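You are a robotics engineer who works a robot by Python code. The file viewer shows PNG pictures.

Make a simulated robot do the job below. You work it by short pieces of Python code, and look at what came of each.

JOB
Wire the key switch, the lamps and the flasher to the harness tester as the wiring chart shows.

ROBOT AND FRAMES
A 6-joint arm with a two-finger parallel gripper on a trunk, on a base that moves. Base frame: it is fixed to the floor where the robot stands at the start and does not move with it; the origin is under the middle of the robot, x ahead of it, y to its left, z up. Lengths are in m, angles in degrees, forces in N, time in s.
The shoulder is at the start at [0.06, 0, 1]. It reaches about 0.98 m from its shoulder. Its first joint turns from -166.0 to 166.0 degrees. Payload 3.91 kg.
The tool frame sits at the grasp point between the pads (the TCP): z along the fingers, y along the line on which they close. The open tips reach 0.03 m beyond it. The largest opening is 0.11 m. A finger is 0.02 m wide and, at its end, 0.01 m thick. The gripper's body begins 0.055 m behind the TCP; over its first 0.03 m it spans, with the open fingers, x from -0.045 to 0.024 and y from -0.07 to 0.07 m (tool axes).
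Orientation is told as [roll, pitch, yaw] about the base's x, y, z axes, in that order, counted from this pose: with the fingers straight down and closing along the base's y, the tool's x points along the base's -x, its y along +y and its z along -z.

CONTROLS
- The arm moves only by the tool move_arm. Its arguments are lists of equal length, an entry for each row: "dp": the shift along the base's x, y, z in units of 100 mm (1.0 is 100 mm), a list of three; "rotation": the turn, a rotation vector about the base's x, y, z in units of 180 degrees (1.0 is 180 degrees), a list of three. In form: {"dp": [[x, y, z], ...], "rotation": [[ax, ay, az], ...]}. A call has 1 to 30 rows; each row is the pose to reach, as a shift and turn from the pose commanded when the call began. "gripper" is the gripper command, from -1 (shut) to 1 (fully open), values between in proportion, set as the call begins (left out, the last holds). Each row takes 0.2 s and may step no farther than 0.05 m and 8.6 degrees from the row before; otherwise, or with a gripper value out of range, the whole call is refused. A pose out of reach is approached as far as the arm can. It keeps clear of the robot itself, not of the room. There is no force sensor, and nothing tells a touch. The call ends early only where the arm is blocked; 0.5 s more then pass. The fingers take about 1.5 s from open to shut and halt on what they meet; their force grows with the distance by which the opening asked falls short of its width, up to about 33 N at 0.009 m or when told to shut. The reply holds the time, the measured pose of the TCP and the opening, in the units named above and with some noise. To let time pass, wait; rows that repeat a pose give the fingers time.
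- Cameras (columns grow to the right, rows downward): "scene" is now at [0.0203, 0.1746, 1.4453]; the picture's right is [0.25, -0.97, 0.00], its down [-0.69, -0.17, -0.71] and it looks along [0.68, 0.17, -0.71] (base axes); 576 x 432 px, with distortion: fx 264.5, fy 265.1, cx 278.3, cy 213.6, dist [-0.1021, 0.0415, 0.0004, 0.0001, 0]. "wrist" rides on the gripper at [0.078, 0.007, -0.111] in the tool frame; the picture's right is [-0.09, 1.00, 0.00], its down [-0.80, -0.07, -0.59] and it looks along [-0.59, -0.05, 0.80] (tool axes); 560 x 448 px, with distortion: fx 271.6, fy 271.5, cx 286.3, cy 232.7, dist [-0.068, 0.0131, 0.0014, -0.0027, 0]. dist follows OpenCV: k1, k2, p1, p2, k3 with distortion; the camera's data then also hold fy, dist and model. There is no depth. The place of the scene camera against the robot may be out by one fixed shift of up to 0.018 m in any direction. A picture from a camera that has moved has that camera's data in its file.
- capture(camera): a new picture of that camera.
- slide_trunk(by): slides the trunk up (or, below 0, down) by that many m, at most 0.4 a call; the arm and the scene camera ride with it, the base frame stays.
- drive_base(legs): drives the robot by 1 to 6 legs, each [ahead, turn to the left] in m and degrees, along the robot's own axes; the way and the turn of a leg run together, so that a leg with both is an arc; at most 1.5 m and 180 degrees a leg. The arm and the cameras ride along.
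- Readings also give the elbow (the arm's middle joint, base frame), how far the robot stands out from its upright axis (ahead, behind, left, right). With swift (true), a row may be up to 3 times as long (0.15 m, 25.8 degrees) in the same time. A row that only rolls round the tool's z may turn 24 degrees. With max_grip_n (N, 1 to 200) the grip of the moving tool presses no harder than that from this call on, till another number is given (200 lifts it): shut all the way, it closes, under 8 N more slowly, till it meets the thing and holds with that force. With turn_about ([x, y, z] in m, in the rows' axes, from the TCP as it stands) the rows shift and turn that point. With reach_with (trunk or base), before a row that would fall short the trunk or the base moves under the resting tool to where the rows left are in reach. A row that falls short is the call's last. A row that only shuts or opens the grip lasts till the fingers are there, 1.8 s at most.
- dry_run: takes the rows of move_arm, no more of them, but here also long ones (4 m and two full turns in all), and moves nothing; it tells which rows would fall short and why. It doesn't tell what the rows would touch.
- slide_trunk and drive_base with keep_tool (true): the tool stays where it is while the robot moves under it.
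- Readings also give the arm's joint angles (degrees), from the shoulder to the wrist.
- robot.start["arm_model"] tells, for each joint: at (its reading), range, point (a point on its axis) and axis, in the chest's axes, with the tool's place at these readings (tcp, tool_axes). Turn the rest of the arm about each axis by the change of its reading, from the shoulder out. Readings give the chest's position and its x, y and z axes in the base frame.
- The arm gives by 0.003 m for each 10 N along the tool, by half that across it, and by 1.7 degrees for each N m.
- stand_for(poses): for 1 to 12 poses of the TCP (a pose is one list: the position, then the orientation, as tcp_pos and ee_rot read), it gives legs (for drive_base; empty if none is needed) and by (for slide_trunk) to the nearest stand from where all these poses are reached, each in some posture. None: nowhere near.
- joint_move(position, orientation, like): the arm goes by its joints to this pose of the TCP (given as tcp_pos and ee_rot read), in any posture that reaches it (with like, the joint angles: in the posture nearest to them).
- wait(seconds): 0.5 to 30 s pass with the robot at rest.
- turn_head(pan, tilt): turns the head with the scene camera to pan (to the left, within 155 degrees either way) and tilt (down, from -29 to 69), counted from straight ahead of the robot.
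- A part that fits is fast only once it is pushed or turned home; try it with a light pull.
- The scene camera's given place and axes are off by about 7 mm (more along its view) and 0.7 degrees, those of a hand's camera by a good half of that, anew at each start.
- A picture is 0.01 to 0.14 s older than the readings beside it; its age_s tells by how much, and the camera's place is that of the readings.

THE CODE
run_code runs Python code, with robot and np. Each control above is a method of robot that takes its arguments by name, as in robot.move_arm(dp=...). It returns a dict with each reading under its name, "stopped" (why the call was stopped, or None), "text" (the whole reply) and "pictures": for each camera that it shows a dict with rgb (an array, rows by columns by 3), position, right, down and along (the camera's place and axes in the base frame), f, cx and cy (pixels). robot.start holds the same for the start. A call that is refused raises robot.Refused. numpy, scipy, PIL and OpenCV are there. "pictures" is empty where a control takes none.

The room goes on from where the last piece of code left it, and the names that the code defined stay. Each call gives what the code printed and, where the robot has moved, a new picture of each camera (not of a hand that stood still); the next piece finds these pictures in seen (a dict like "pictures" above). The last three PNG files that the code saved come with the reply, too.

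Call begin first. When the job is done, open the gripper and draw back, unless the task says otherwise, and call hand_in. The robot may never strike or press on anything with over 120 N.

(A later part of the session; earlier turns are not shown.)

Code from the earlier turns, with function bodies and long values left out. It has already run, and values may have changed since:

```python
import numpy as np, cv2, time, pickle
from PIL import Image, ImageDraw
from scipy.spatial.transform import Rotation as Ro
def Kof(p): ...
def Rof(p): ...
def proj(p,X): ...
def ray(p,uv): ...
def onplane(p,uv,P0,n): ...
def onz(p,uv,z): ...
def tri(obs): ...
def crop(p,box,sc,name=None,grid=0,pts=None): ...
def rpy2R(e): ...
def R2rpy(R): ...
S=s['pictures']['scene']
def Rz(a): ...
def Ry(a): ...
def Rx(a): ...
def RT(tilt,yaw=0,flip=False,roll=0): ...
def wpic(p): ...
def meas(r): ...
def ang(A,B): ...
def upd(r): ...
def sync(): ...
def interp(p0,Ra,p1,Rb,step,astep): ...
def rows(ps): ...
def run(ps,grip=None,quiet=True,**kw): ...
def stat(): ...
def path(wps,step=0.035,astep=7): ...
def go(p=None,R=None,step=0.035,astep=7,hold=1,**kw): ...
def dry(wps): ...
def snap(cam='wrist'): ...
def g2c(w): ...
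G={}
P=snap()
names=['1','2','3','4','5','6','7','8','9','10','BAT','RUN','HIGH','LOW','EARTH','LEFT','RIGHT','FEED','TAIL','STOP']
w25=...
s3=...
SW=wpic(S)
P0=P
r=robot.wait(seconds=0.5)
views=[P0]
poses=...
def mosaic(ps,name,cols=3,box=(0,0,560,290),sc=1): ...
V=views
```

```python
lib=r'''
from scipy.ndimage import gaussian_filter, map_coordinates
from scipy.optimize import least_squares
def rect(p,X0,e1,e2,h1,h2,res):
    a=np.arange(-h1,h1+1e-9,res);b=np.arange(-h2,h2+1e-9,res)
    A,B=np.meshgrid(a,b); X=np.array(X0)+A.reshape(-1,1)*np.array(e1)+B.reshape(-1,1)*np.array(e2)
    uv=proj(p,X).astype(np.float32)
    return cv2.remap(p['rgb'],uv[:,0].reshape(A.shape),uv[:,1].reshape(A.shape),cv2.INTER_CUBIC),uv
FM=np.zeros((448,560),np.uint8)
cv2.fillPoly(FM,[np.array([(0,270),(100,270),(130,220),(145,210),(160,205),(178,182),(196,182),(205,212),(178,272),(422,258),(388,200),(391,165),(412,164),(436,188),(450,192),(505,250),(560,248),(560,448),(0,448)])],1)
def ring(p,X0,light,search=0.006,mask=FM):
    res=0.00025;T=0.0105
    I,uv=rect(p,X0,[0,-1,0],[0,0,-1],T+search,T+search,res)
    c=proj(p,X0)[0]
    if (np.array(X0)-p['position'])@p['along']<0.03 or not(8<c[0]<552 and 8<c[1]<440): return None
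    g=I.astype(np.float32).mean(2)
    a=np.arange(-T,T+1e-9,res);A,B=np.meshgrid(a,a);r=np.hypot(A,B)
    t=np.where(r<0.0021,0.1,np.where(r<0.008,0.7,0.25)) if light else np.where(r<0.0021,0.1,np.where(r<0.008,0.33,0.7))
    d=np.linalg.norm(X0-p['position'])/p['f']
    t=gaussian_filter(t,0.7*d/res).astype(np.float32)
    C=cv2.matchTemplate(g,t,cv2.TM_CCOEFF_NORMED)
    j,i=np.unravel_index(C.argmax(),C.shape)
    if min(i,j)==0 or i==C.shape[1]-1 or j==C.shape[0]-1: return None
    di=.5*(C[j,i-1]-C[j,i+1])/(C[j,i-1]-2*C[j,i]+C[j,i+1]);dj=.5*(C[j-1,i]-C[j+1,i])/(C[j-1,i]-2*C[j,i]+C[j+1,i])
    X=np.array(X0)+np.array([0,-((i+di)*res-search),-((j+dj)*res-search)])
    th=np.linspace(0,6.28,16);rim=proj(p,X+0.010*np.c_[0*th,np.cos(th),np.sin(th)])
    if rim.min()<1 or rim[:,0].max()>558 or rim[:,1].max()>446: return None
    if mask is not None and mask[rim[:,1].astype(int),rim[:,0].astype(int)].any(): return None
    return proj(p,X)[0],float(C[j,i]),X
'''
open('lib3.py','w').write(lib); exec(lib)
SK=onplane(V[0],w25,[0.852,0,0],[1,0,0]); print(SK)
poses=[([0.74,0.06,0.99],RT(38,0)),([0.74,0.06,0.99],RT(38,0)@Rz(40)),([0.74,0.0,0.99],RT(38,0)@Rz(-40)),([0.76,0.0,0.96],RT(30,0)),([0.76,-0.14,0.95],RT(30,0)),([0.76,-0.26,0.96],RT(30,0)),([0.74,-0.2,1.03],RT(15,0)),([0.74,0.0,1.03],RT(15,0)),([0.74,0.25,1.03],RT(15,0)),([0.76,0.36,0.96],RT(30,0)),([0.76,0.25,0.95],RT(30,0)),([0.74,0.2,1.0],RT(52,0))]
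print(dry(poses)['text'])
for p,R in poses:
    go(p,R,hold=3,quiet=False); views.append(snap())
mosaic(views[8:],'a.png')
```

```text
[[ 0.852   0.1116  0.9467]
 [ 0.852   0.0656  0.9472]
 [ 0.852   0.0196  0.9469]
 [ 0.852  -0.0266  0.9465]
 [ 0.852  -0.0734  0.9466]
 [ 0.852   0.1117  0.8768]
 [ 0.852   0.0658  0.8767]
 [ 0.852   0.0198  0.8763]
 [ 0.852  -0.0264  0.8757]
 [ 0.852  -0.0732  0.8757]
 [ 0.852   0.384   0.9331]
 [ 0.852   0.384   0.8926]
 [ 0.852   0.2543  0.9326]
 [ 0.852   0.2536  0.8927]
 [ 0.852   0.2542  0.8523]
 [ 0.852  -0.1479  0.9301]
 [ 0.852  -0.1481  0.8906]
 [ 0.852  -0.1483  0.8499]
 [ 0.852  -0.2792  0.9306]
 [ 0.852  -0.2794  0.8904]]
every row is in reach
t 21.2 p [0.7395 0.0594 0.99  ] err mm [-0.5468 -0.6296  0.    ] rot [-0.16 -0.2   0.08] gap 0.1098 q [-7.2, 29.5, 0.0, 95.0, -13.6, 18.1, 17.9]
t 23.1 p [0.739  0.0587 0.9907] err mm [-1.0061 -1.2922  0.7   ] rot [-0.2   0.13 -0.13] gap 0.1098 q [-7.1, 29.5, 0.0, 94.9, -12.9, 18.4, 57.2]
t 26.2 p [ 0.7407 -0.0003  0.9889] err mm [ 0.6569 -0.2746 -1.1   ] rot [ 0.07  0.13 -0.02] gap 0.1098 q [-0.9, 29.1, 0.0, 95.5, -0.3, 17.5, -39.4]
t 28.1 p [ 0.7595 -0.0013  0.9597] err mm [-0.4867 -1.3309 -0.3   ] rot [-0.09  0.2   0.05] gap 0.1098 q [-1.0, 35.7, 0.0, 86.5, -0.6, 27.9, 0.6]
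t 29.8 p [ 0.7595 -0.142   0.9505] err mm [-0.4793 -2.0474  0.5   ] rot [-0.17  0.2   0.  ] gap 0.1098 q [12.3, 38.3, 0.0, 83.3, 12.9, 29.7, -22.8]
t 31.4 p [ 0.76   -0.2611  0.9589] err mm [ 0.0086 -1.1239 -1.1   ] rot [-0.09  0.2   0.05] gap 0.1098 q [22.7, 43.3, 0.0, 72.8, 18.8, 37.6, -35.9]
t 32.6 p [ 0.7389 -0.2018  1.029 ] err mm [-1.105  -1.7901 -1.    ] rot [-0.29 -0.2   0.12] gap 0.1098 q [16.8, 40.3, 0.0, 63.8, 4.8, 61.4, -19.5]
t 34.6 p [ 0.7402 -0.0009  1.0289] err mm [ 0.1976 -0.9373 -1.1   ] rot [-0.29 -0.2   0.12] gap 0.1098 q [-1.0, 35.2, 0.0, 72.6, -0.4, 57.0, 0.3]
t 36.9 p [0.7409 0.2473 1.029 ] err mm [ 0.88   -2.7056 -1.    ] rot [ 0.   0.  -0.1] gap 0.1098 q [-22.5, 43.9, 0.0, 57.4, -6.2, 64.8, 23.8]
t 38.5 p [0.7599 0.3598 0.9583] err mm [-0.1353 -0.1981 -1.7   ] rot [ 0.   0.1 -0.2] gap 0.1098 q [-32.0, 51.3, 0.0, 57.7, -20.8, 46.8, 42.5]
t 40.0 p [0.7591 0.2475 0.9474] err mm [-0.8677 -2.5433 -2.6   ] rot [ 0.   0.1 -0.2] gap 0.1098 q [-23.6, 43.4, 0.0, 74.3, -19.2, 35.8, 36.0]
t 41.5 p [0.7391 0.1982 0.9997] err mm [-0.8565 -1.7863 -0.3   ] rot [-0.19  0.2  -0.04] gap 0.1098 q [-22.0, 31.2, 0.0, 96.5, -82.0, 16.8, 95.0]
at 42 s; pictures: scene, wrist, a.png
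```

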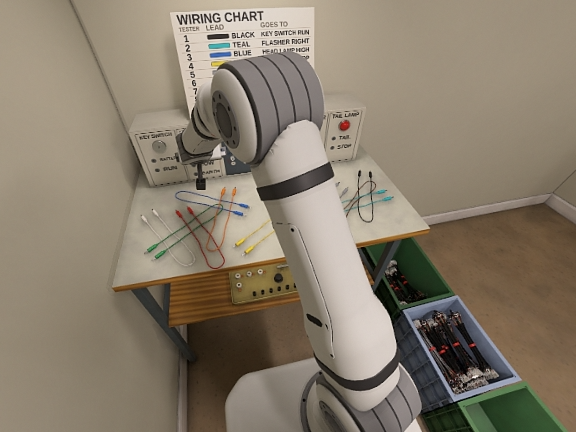

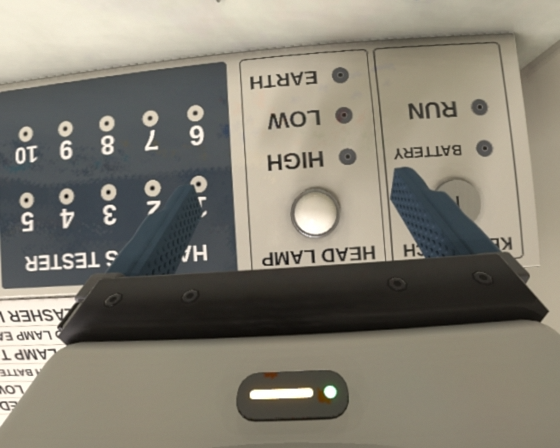

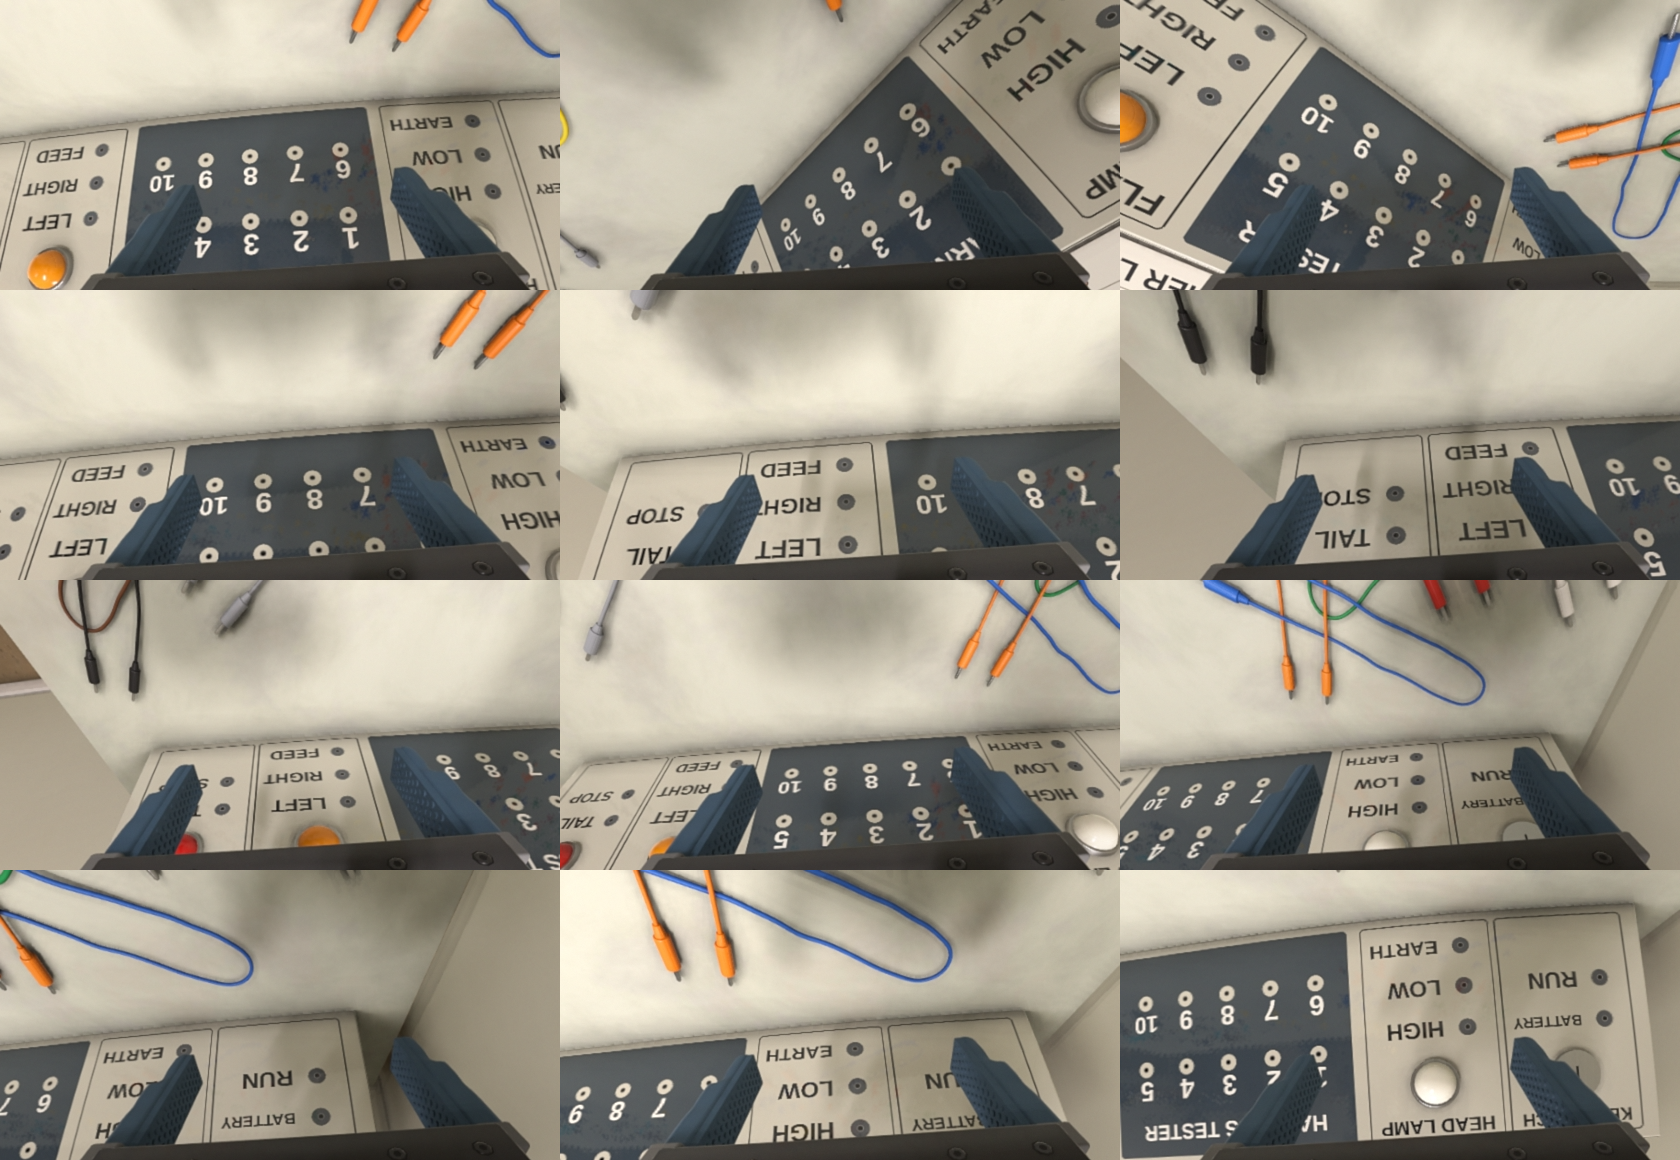

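```python
for p in views:
    print((p['tR'].T@(p['position']-p['tp'])*1000).round(1), np.degrees(Ro.from_matrix(p['tR'].T@Rof(p)).as_rotvec()).round(2), '| cmd',(p['cR'].T@(p['position']-p['cp'])*1000).round(1), np.degrees(Ro.from_matrix(p['cR'].T@Rof(p)).as_rotvec()).round(2))
obs=[]
for k,p in enumerate(views):
    for i in range(20):
        o=ring(p,SK[i],i<10,search=0.007)
        if o and o[1]>0.8: obs.append((k,i,o[0],o[1]))
print(len(obs),np.percentile([o[3] for o in obs],[5,25,50,75]))
def corr(p,d,e=None):
    q=dict(p);R=Rof(p)
    pos=p['position']+R@d[:3];R=R@Ro.from_rotvec(d[3:6]).as_matrix()
    if e is not None: pos=pos+e[:3];R=Ro.from_rotvec(e[3:]).as_matrix()@R
    q['position']=pos;q['right'],q['down'],q['along']=R.T;return q
def ba(views,obs,sp=0.0005,sr=0.001):
    n=len(views); by=[[o for o in obs if o[0]==k] for k in range(n)]
    def f(x):
        d=x[:6];X=x[6:66].reshape(20,3);E=x[66:].reshape(n,6);out=[]
        for k in range(n):
            if by[k]: out.append(((proj(corr(views[k],d,E[k]),X[[o[1] for o in by[k]]])-np.array([o[2] for o in by[k]]))/0.12).ravel())
        out.append((E[:,:3]/sp).ravel());out.append((E[:,3:]/sr).ravel())
        return np.concatenate(out)
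    x0=np.r_[np.zeros(6),SK.ravel(),np.zeros(6*n)]
    s=least_squares(f,x0,loss='soft_l1',x_scale=0.001)
    cov=np.linalg.inv(s.jac.T@s.jac)
    print('rms px',np.sqrt(np.mean(s.fun[:2*len(obs)]**2))*0.12,'sd',np.sqrt(np.diag(cov))[:9]*1000)
    return s.x[:6],s.x[6:66].reshape(20,3),s.x[66:].reshape(n,6)
D,X,E=ba(views,obs)
print(D[:3]*1000,np.degrees(D[3:]));print(X);print(np.c_[E[:,:3]*1000,np.degrees(E[:,3:])].round(2))
```

```text
[  78.9    5.3 -111.8] [-27.61 -30.14  91.52] | cmd [  79.8    4.3 -113.2] [-27.69 -30.21  91.5 ]
[  77.7    5.8 -112. ] [-27.58 -30.13  91.52] | cmd [  78.9    6.  -113.5] [-27.4  -29.98  91.46]
[  79.1    6.8 -111.4] [-27.61 -30.14  91.46] | cmd [  79.8    6.4 -110.8] [-27.67 -30.26  91.7 ]
[  78.4    5.1 -111.1] [-27.62 -30.12  91.48] | cmd [  78.5    4.9 -110.3] [-27.55 -30.2   91.45]
[  78.2    5.4 -110.6] [-27.72 -30.1   91.4 ] | cmd [  79.9    4.8 -111.8] [-27.79 -30.07  91.77]
[  79.5    6.3 -111.7] [-27.56 -30.17  91.51] | cmd [  79.9    3.2 -111.9] [-27.68 -29.91  91.87]
[  79.3    7.1 -110.9] [-27.56 -30.18  91.55] | cmd [  81.1    4.6 -111.3] [-27.81 -30.24  91.65]
[  76.7    5.8 -112.7] [-27.84 -30.04  91.4 ] | cmd [  78.8    5.4 -112. ] [-27.9  -30.32  91.58]
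[  79.     7.1 -110.6] [-27.43 -30.21  91.45] | cmd [  79.8    6.4 -110.7] [-27.57 -30.37  91.24]
[  77.7    5.8 -110.4] [-27.62 -30.04  91.54] | cmd [  77.3    5.  -111.5] [-27.47 -30.28  91.41]
[  78.8    7.  -112.9] [-27.51 -30.25  91.62] | cmd [  78.9    6.7 -111.8] [-27.53 -30.12  91.72]
[  78.9    8.3 -110.3] [-27.67 -30.27  91.5 ] | cmd [  79.1    6.9 -110.6] [-27.48 -30.13  91.43]
[  78.6    6.2 -111.3] [-27.77 -30.2   91.36] | cmd [  78.4    4.3 -112.2] [-27.51 -30.14  91.26]
[  78.5    6.  -112.1] [-27.67 -30.21  91.33] | cmd [  78.7    4.8 -111.4] [-27.49 -30.07  91.27]
[  78.9    7.1 -110.5] [-27.43 -30.08  91.57] | cmd [  80.7    5.6 -109.5] [-27.44 -30.36  91.27]
[  79.3    7.7 -113.1] [-27.48 -30.19  91.48] | cmd [  79.8    7.  -111.7] [-27.49 -30.47  91.18]
[  78.4    7.1 -110.6] [-27.51 -30.17  91.46] | cmd [  77.8    4.5 -109.4] [-27.48 -30.22  91.55]
[  78.5    6.6 -112.2] [-27.79 -30.09  91.54] | cmd [  79.3    6.8 -110.9] [-27.6  -30.15  91.69]
[  77.9    7.5 -113.9] [-27.8  -30.15  91.57] | cmd [  79.7    5.4 -112.2] [-27.61 -30.21  91.72]
[  79.1    6.9 -110.2] [-27.76 -30.25  91.52] | cmd [  79.5    5.2 -111. ] [-27.51 -30.17  91.39]
220 [0.9755 0.9814 0.9853 0.9888]
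rms px 0.036927194348906206 sd [0.5687 0.9834 0.9404 1.1105 0.881  1.0597 0.7374 0.5594 1.1274]
[-2.4488  2.1539  5.4923] [-0.2586 -0.53    0.0442]
[[ 0.8579  0.1056  0.9495]
 [ 0.8572  0.0596  0.9494]
 [ 0.8568  0.0135  0.9494]
 [ 0.8562 -0.0325  0.9493]
 [ 0.8555 -0.0784  0.9493]
 [ 0.8579  0.1056  0.8795]
 [ 0.8573  0.0596  0.8794]
 [ 0.8567  0.0136  0.8794]
 [ 0.8561 -0.0325  0.8793]
 [ 0.8555 -0.0784  0.8793]
 [ 0.8615  0.3776  0.9347]
 [ 0.8617  0.3777  0.8944]
 [ 0.8599  0.2475  0.9346]
 [ 0.8601  0.2476  0.8943]
 [ 0.86    0.2476  0.8543]
 [ 0.8545 -0.1524  0.9343]
 [ 0.8546 -0.1524  0.8942]
 [ 0.8546 -0.1524  0.8541]
 [ 0.8528 -0.2823  0.9342]
 [ 0.8529 -0.2823  0.8941]]
[[ 0.46  1.1  -0.34  0.    0.02  0.03]
 [ 0.59 -0.07 -0.21  0.01 -0.01  0.  ]
 [-0.07  0.2   0.32  0.02 -0.01 -0.04]
 [-0.21  0.46  0.6   0.03 -0.02 -0.01]
 [-0.92  0.09 -0.12  0.02  0.03 -0.01]
 [ 0.47  0.74  0.33 -0.02 -0.06  0.01]
 [-0.11  0.78  0.52  0.   -0.02  0.04]
 [-0.05 -0.05 -0.7   0.05  0.04 -0.09]
 [-0.11 -0.27  0.81  0.02 -0.01 -0.03]
 [-0.25  0.42  0.01 -0.02  0.01  0.02]
 [ 0.02 -0.52 -0.07 -0.03 -0.02  0.  ]
 [-0.1  -1.44  0.77 -0.02 -0.02  0.02]
 [-0.03  0.3  -0.37 -0.01  0.03 -0.01]
 [ 0.06 -0.59 -1.13 -0.01  0.02 -0.08]
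 [ 0.84 -0.15  0.26 -0.   -0.05  0.02]
 [ 0.57 -0.6  -1.13  0.08 -0.01  0.  ]
 [-0.54  0.46  0.48 -0.01 -0.07  0.01]
 [-0.3  -0.11 -0.56 -0.03  0.02 -0.02]
 [ 0.66 -0.3  -1.7   0.    0.02  0.04]
 [-0.68 -0.57  0.72 -0.04  0.05  0.02]]
at 42 s; pictures: none, as the robot has not moved
```

```python
# true camera poses vs commanded / read tool poses
TV=[corr(p,D,E[k]) for k,p in enumerate(views)]
for nm,a,b in(('cmd','cp','cR'),('read','tp','tR')):
    t=np.array([p[b].T@(p['position']-p[a]) for p in TV]); rr=Ro.from_matrix([p[b].T@Rof(p) for p in TV]);m=rr.mean()
    print(nm,t.mean(0)*1000,t.std(0)*1000,np.degrees((m.inv()*rr).as_rotvec()).std(0))
    if nm=='read': HEt,HER=t.mean(0),m.as_matrix()
print(HER)
sl=np.polyfit(X[:,1],X[:,0],1);da=np.degrees(np.arctan(sl[0]));print(da)
Q=Rz(da); WB=Rz(27.6-da)
def rotp(p):
    q=dict(p)
    for k in('position','right','down','along','tp','tR','cp','cR'): q[k]=Q@p[k]
    return q
views=[rotp(p) for p in views];TV=[rotp(p) for p in TV];SK=X@Q.T;print(SK)
G['p']=Q@G['p'];G['R']=Q@G['R'];upd(G['r'])
def csnap():
    p=corr(snap(),D); return p
tops=[]
poses=[([0.60,0.33,1.02],RT(-10)),([0.60,0.15,1.02],RT(-10)),([0.60,-0.05,1.02],RT(-10)),([0.60,-0.25,1.02],RT(-10)),([0.72,-0.25,1.02],RT(-10)),([0.72,-0.05,1.02],RT(-10)),([0.72,0.15,1.02],RT(-10)),([0.72,0.3,1.02],RT(-10))]
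print(dry(poses)['text'])
go([0.62,0.25,1.04],RT(20))
for p,R in poses:
    go(p,R,hold=3,quiet=False); tops.append(csnap())
mosaic(tops,'a.png')
```

```text
cmd [  74.5245    2.5383 -108.1657] [0.73   0.7384 0.8621] [0.114  0.0666 0.2088]
read [  73.8137    3.6611 -108.3032] [0.5492 0.6731 0.5496] [0.063  0.0829 0.0525]
[[-0.094  -0.798  -0.5952]
 [ 0.9955 -0.0713 -0.0617]
 [ 0.0068 -0.5984  0.8012]]
0.7673806796527788
[[ 0.8564  0.117   0.9495]
 [ 0.8564  0.0711  0.9494]
 [ 0.8565  0.025   0.9494]
 [ 0.8565 -0.0211  0.9493]
 [ 0.8565 -0.067   0.9493]
 [ 0.8564  0.1171  0.8795]
 [ 0.8564  0.0711  0.8794]
 [ 0.8565  0.025   0.8794]
 [ 0.8565 -0.021   0.8793]
 [ 0.8565 -0.0669  0.8793]
 [ 0.8564  0.3891  0.9347]
 [ 0.8566  0.3892  0.8944]
 [ 0.8565  0.259   0.9346]
 [ 0.8567  0.2591  0.8943]
 [ 0.8566  0.2591  0.8543]
 [ 0.8565 -0.1409  0.9343]
 [ 0.8566 -0.1409  0.8942]
 [ 0.8566 -0.1409  0.8541]
 [ 0.8565 -0.2708  0.9342]
 [ 0.8566 -0.2708  0.8941]]
would fall short: row 8 (row 8: the arm is stretched; short by 0.038 m and 0.0 degrees; the last pose is in reach with the trunk moved by 0.1 m; with reach_with the robot looks for a place from which the rows are in reach)
t 44.9 p [0.5988 0.3282 1.0185] err mm [-1.1622 -1.7654 -1.5   ] rot [-0.3  -0.2  -0.18] gap 0.1098 q [-30.0, 41.7, 0.0, 62.2, 4.8, 84.9, 29.4]
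t 46.8 p [0.5991 0.148  1.0195] err mm [-0.8858 -1.9958 -0.5   ] rot [-0.2 -0.3 -0.2] gap 0.1098 q [-14.7, 30.6, 0.0, 81.2, 2.4, 77.7, 14.2]
t 48.7 p [ 0.5993 -0.0504  1.0199] err mm [-0.7391 -0.4273 -0.1   ] rot [-0.2 -0.2 -0.1] gap 0.1098 q [4.8, 28.1, 0.0, 85.5, -1.0, 76.2, -4.3]
t 50.6 p [ 0.6009 -0.252   1.0205] err mm [ 0.8689 -1.9515  0.5   ] rot [-0.1   0.   -0.12] gap 0.1098 q [23.5, 35.7, 0.0, 72.7, -4.0, 80.8, -22.4]
t 52.3 p [ 0.7188 -0.2502  1.0204] err mm [-1.236  -0.1765  0.4   ] rot [-0.1   0.   -0.12] gap 0.1098 q [19.8, 62.2, 0.0, 22.9, -3.4, 104.2, -20.2]
t 54.2 p [ 0.7203 -0.0522  1.0187] err mm [ 0.3148 -2.1554 -1.3   ] rot [-0.2  0.  -0.1] gap 0.1098 q [4.1, 48.4, 0.0, 49.8, -0.7, 91.6, -3.9]
t 56.2 p [0.7209 0.149  1.0211] err mm [ 0.8967 -0.9545  1.1   ] rot [-0.1   0.   -0.12] gap 0.1098 q [-12.2, 52.1, 0.0, 42.6, 2.1, 94.9, 12.4]
STOPPED None time: 57.8
tcp_pos: [0.5242, 0.5555, 1.0178]
ee_rot: [-0.1, 10.0, 26.7]
finger_gap: 0.1098
joint angles: [-20.6, 69.7, 0.0, 7.5, 3.7, 112.0, 21.8]
elbow: [0.315, 0.312, 1.1033]
out of reach, approached as far as the arm can: row 4 (row 4: the arm is stretched; short by 0.011 m and 0.0 degrees)
joints allow a turn about the tool's z of: [150.0, -190.0]
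trunk travel left (down, up): [-0.425, 0.185]
robot x, y, heading: [-0.0005, -0.0033, 26.9]
stands out: [0.81, 0.26, 0.33, 0.263]
chest position: [0.0016, -0.003, 0.9998]
chest axes: [[0.892, 0.452, -0.0001], [-0.452, 0.892, 0.0], [0.0001, 0.0, 1.0]]
head pan, tilt: [-11.9, 45.0]
Traceback (most recent call last):
  File "code10", line 24, in <module>
    go(p,R,hold=3,quiet=False); tops.append(csnap())
    ~~^^^^^^^^^^^^^^^^^^^^^^^^
RuntimeError: stopped
at 58 s; pictures: scene, wrist
```

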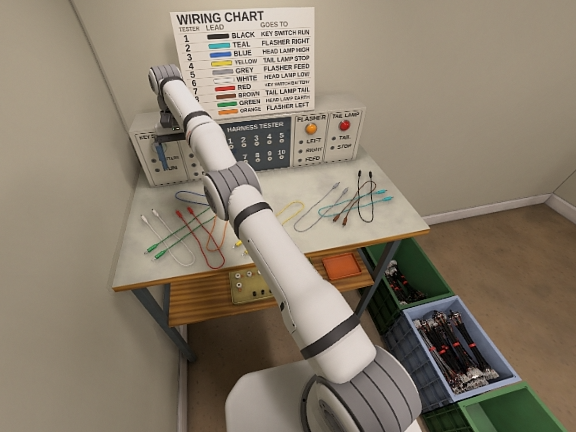

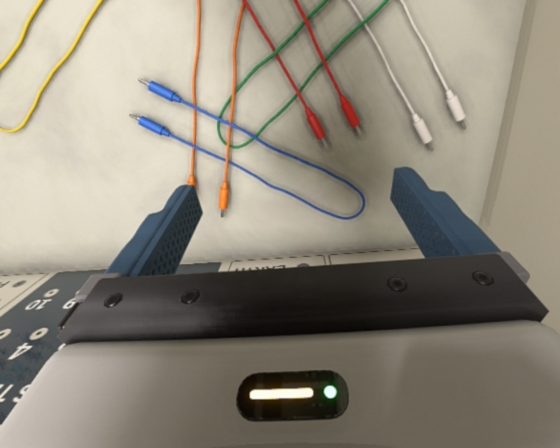

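```python
tops.append(csnap())
go([0.6,0.1,1.05],RT(5),quiet=False)
def ortho(p,z,u0=0.42,u1=0.87,v0=-0.44,v1=0.52,res=0.0006,mask=FM):
    us=np.arange(u1,u0,-res);vs=np.arange(v1,v0,-res)
    Vv,U=np.meshgrid(vs,us);Xw=np.c_[U.ravel(),Vv.ravel(),np.full(U.size,z)]
    Xc=(Xw-p['position'])@Rof(p);zc=np.maximum(Xc[:,2],1e-6);x=Xc[:,0]/zc;y=Xc[:,1]/zc;r2=np.minimum(x*x+y*y,50)
    k1,k2,p1,p2,_=p['dist'];k=1+k1*r2+k2*r2*r2
    mx=(p['f']*(x*k+2*p1*x*y+p2*(r2+2*x*x))+p['cx']).reshape(U.shape).astype(np.float32)
    my=(p['fy']*(y*k+p1*(r2+2*y*y)+2*p2*x*y)+p['cy']).reshape(U.shape).astype(np.float32)
    I=cv2.remap(p['rgb'],mx,my,cv2.INTER_CUBIC)
    m=np.ones(p['rgb'].shape[:2],np.uint8) if mask is None else 1-mask
    ok=(cv2.remap(m,mx,my,cv2.INTER_NEAREST)>0)&(r2.reshape(U.shape)<2.5)&(mx>1)&(my>1)&(mx<p['rgb'].shape[1]-2)
    dist=np.linalg.norm(Xw-p['position'],axis=1).reshape(U.shape)
    return I,ok,dist
def gridded(I,u1,v1,res,name=None,g=0.05,pts=None):
    I=Image.fromarray(I);d=ImageDraw.Draw(I);w,h=I.size
    for u in np.arange(np.floor(u1/g)*g,u1-h*res,-g):
        y=(u1-u)/res;d.line([0,y,10,y],fill=(255,0,255));d.text((12,y-5),'%.2f'%u,fill=(255,0,255))
        for v in np.arange(np.floor(v1/g)*g,v1-w*res,-g):
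            x=(v1-v)/res;d.ellipse([x-1,y-1,x+1,y+1],fill=(255,0,255))
    for v in np.arange(np.floor(v1/g)*g,v1-w*res,-g):
        x=(v1-v)/res;d.line([x,0,x,10],fill=(255,0,255));d.text((x-10,12),'%.2f'%v,fill=(255,0,255))
    if pts is not None:
        for q in pts:
            x=(v1-q[1])/res;y=(u1-q[0])/res;d.line([x-5,y,x+5,y],fill=(0,255,0));d.line([x,y-5,x,y+5],fill=(0,255,0))
    if name:I.save(name)
    return I
def stitch(ps,z,name,u0=0.42,u1=0.87,v0=-0.44,v1=0.52,res=0.0006,g=0.05):
    out=None
    for p in ps:
        I,ok,d=ortho(p,z,u0,u1,v0,v1,res); d=np.where(ok,d,9)
        if out is None: out=I.copy();best=d;out[~ok]=0
        else: m=d<best;out[m]=I[m];best=np.minimum(best,d)
    return gridded(out,u1,v1,res,name,g)
for z in np.arange(0.808,0.826,0.002):
    sc=[]
    for a,b in((0,1),(1,2),(2,3),(1,6),(3,4)):
        A,oa,_=ortho(tops[a],z,0.5,0.8,-0.35,0.45,0.001);B,ob,_=ortho(tops[b],z,0.5,0.8,-0.35,0.45,0.001)
        m=cv2.erode((oa&ob).astype(np.uint8),np.ones((15,15)))>0
        A=A.astype(float)[...,2];B=B.astype(float)[...,2];A-=gaussian_filter(A,4);B-=gaussian_filter(B,4)
        sc.append(np.corrcoef(A[m],B[m])[0,1])
    print(round(z,3),np.round(sc,3))
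stitch(tops,0.818,'a.png')
```

```text
t 60.3 p [0.5984 0.0986 1.0507] err mm [-1.5638 -1.4103  0.7   ] rot [ 0.   -0.   -0.03] gap 0.1098 q [-10.9, 20.3, 0.0, 92.6, -1.1, 62.1, 11.4]
0.808 [-0.165 -0.227  0.005 -0.045  0.215]
0.81 [-0.124 -0.236  0.046  0.069  0.306]
0.812 [-0.06  -0.222  0.092  0.212  0.407]
0.814 [ 0.032 -0.171  0.16   0.37   0.508]
0.816 [ 0.164 -0.062  0.291  0.529  0.596]
0.818 [0.341 0.129 0.482 0.674 0.655]
0.82 [0.551 0.379 0.646 0.778 0.667]
0.822 [0.734 0.609 0.657 0.813 0.615]
0.824 [0.777 0.721 0.468 0.769 0.49 ]
at 60 s; pictures: scene, wrist, a.png
```

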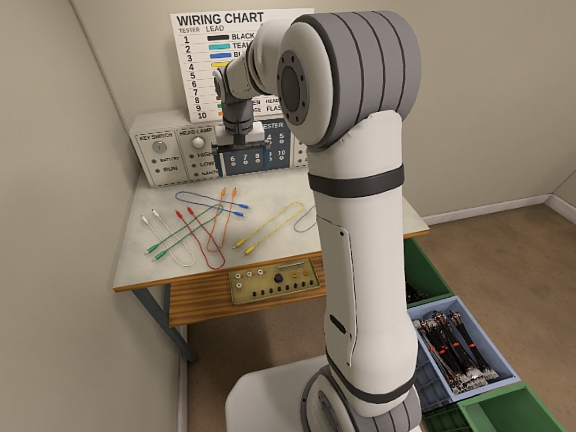

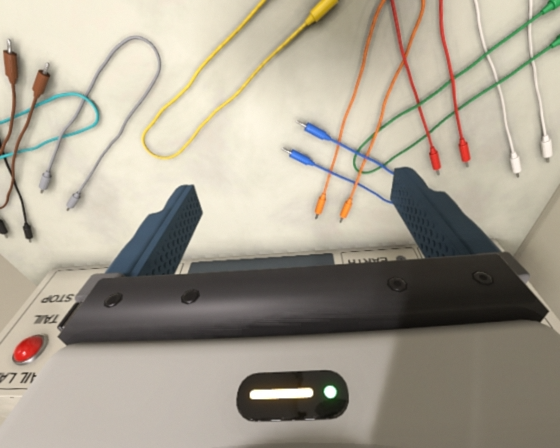

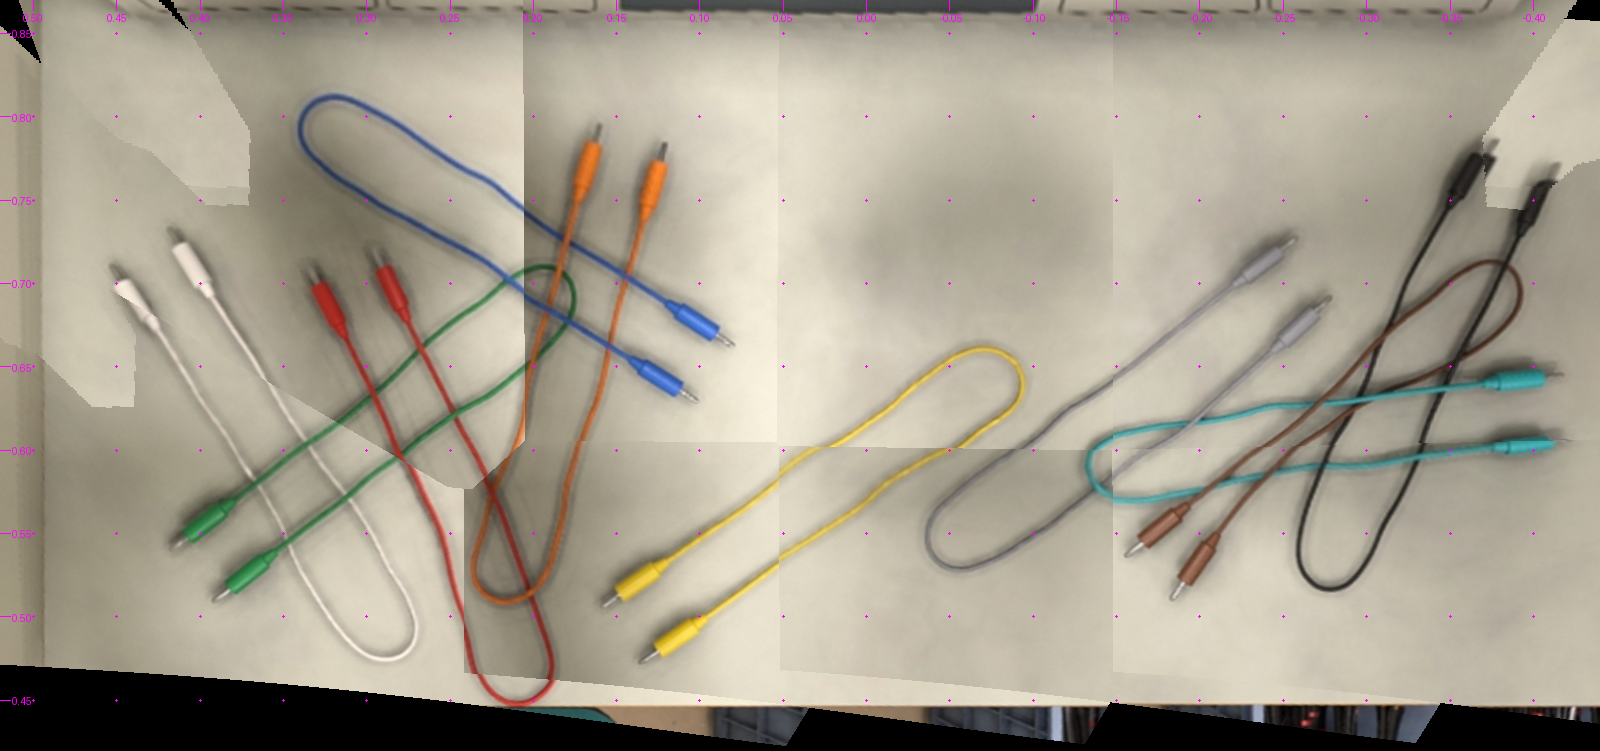

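```python
stitch([tops[0]],0.823,'a.png',0.46,0.8,0.08,0.48,0.00028)
stitch([tops[1]],0.823,'b.png',0.46,0.8,0.04,0.40,0.00028)
stitch([tops[3]],0.823,'c.png',0.48,0.8,-0.44,-0.02,0.00028)
```

```text
at 60 s; pictures: a.png, b.png, c.png
```

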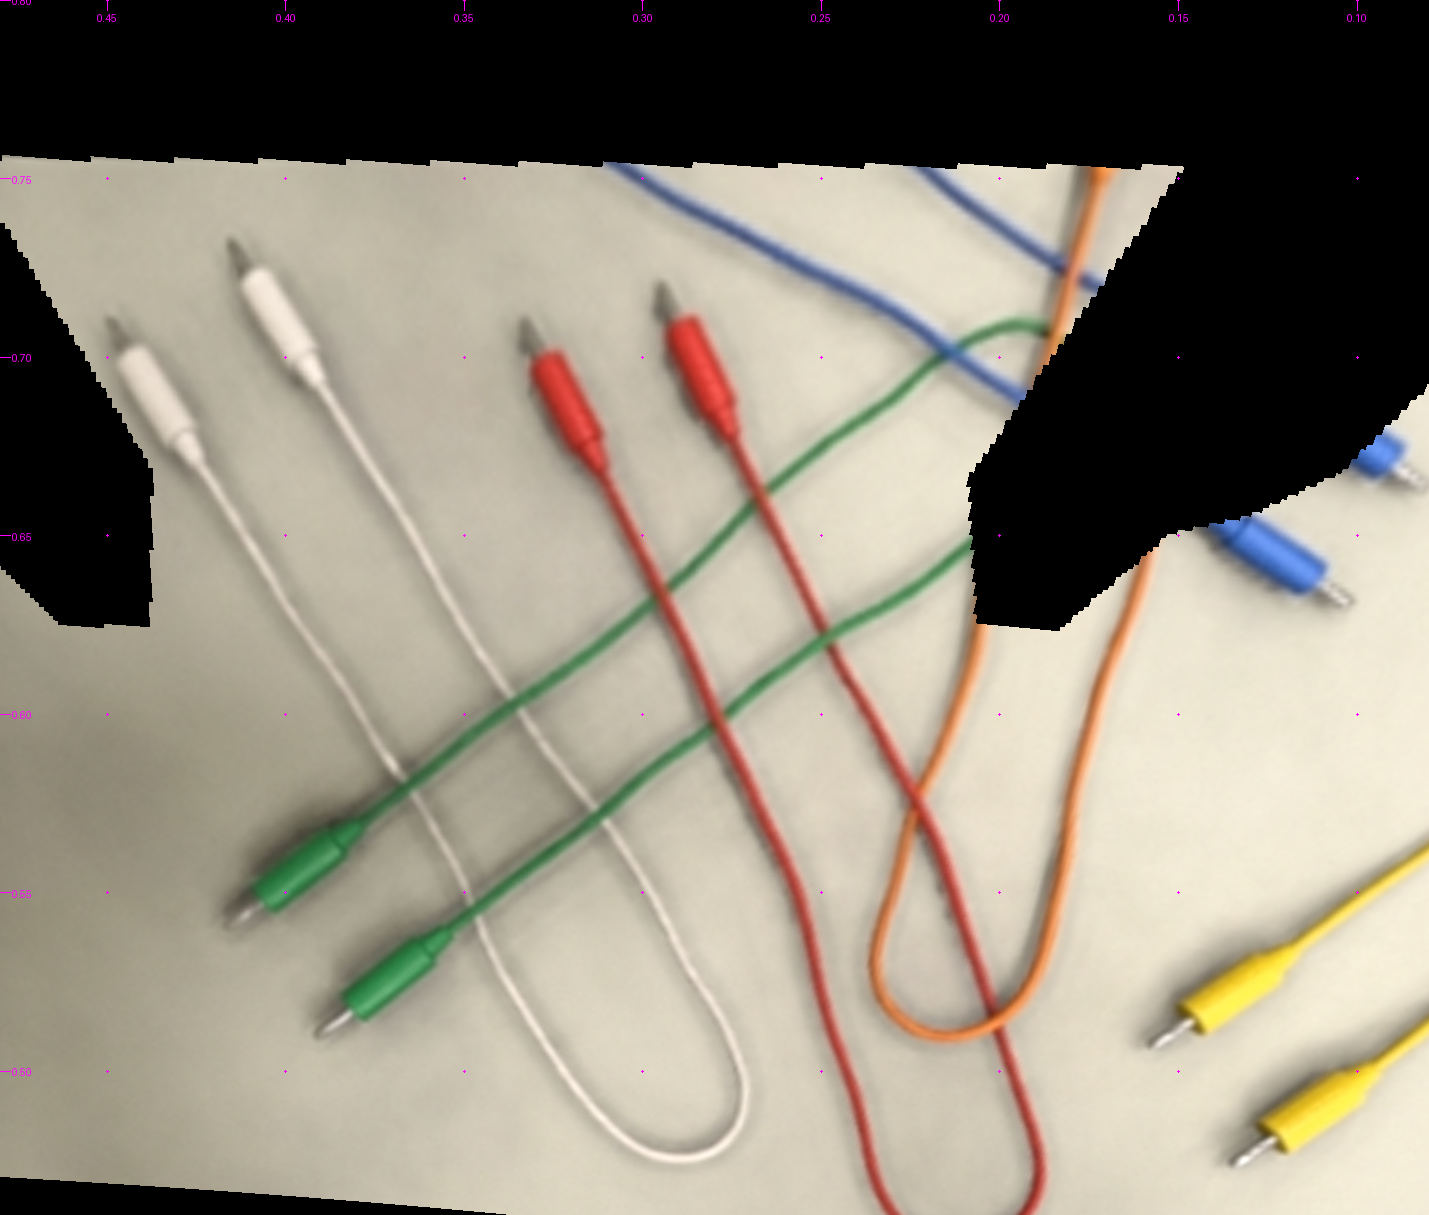

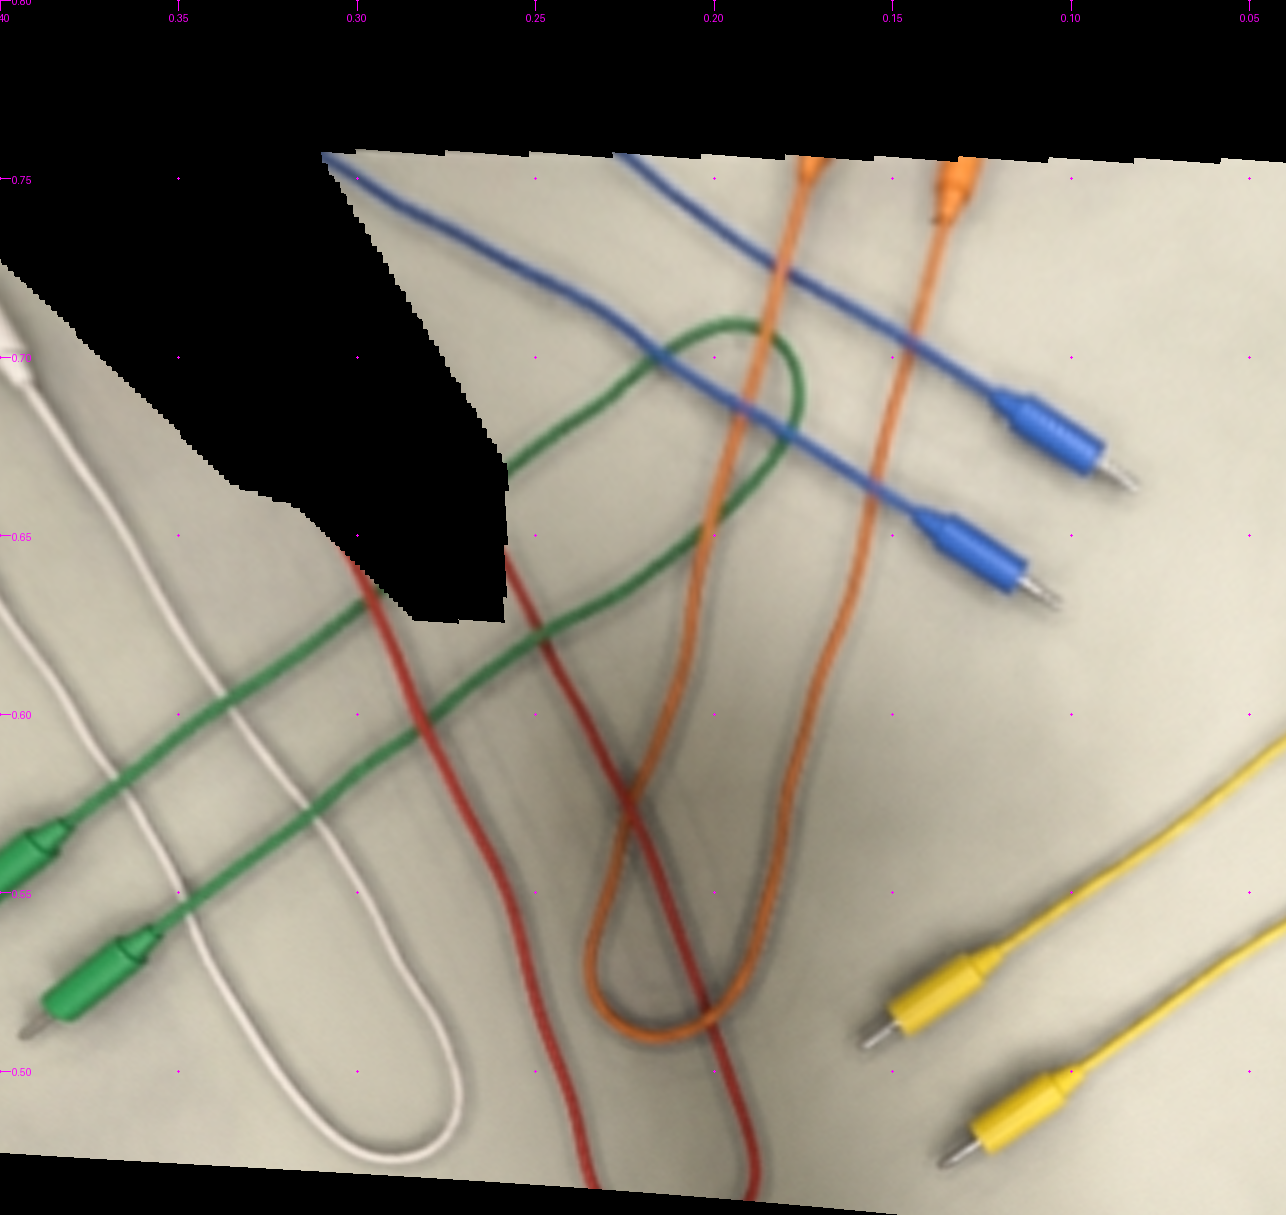

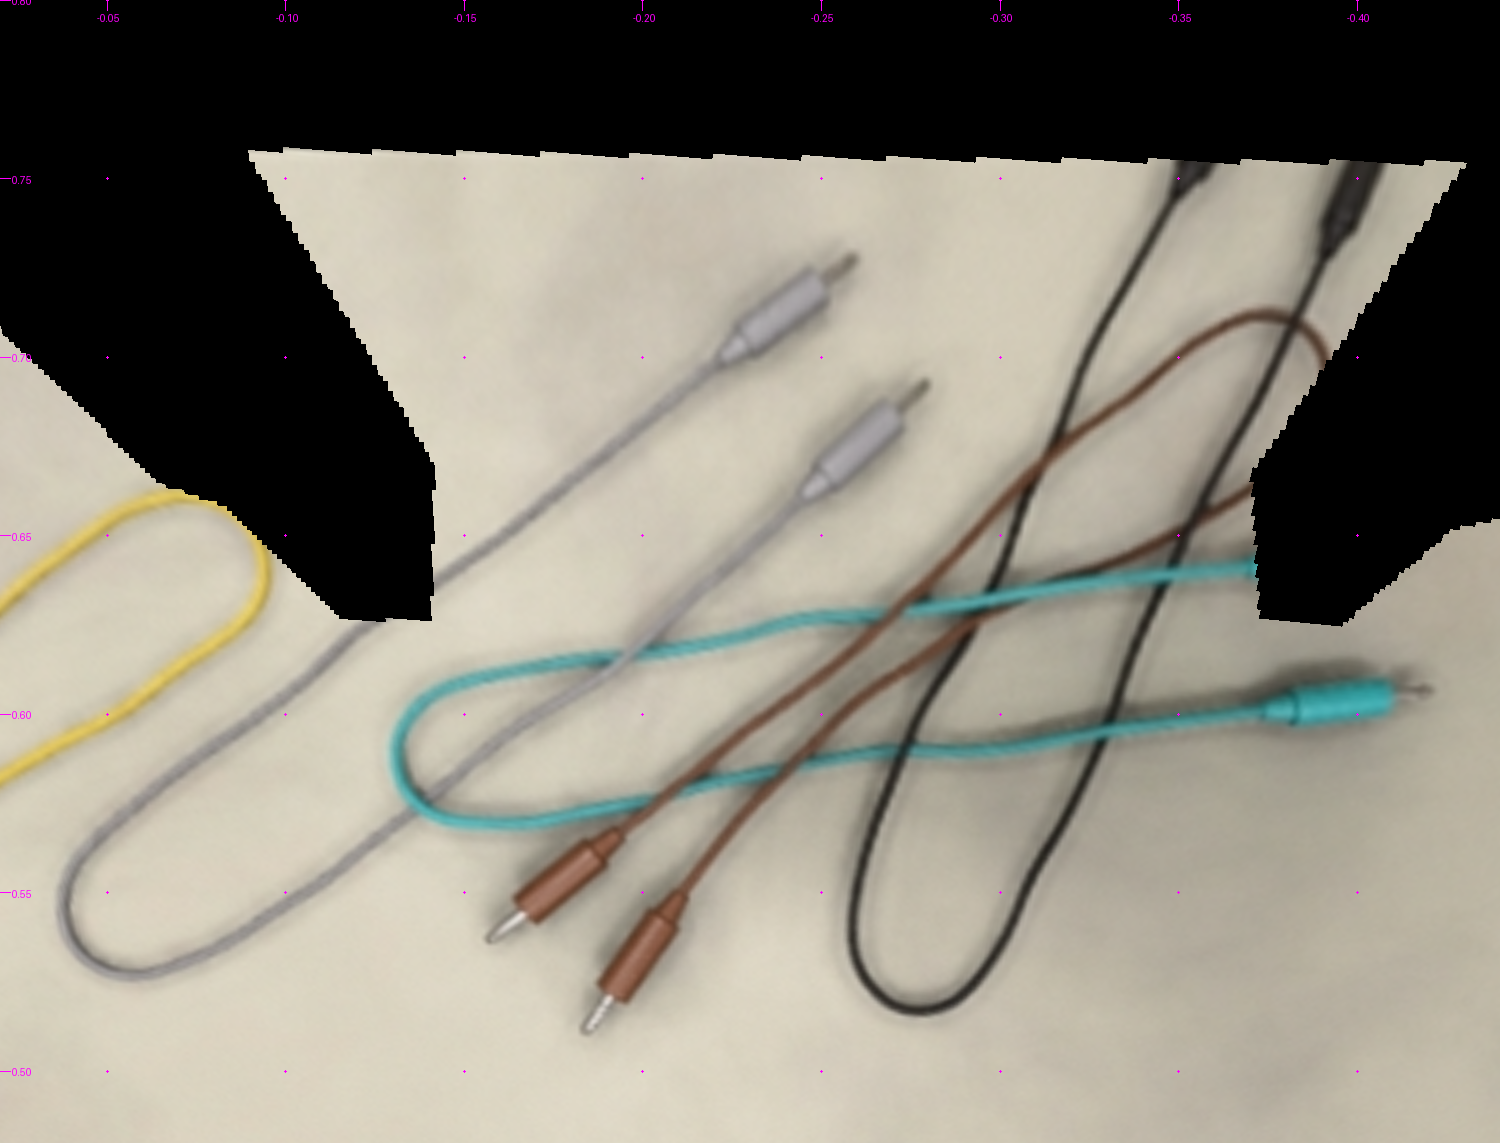

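```python
def hv(a): return np.array([np.cos(np.radians(a)),np.sin(np.radians(a)),0])
c=np.array([0.713,-0.238,0.826]);h=-53
cl=[]
poses=[(c+0.045*hv(h)+[0,0,0.065],RT(-5,h)),(c+0.02*hv(h+90)+[0,0,0.06],RT(10,h+90)),(c-0.02*hv(h+90)+[0,0,0.06],RT(35,h+90)),(c-0.03*hv(h)+[0,0,0.07],RT(35,h))]
d=dry(poses)['text'];print(d);assert 'every' in d
go([0.66,-0.22,0.98],RT(0,-30))
for p,R in poses:
    go(p,R,hold=3,quiet=False); cl.append(csnap())
    if len(cl)==3: sc1=snap('scene')
ims=[]
for p in cl:
    q=proj(p,c)[0].astype(int); ims.append(crop(p,(q[0]-60,q[1]-60,q[0]+60,q[1]+60),6,grid=10))
def tile(ims,name,cols):
    w=max(I.size[0] for I in ims);h=max(I.size[1] for I in ims)
    M=Image.new('RGB',(w*cols,h*(-(-len(ims)//cols))))
    for i,I in enumerate(ims): M.paste(I,((i%cols)*w,(i//cols)*h))
    M.save(name)
tile(ims,'a.png',2)
crop(sc1,(250,80,450,260),6,'b.png')
```

```text
every row is in reach
t 64.5 p [ 0.7405 -0.2764  0.8932] err mm [ 0.3841 -2.4568  2.2   ] rot [ 0.14 -0.02  0.16] gap 0.1098 q [22.7, 65.2, 0.0, 36.8, 2.6, 82.4, 29.7]
t 67.8 p [ 0.7288 -0.2274  0.8869] err mm [-0.1293 -1.407   0.9   ] rot [-0.08 -0.06 -0.05] gap 0.1098 q [21.1, 51.6, 0.0, 65.0, 9.9, 58.3, -62.8]
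t 69.3 p [ 0.6962 -0.2507  0.8862] err mm [-0.8053 -0.6163  0.2   ] rot [ 0.18 -0.24 -0.03] gap 0.1098 q [30.6, 46.1, 0.0, 81.9, 46.5, 47.4, -98.6]
t 72.7 p [ 0.6943 -0.2159  0.8979] err mm [-0.6183 -1.8092  1.9   ] rot [ 0.07 -0.26  0.34] gap 0.1098 q [12.1, 38.6, 0.0, 94.7, -51.7, 28.3, 83.3]
at 73 s; pictures: scene, wrist, a.png, b.png
```

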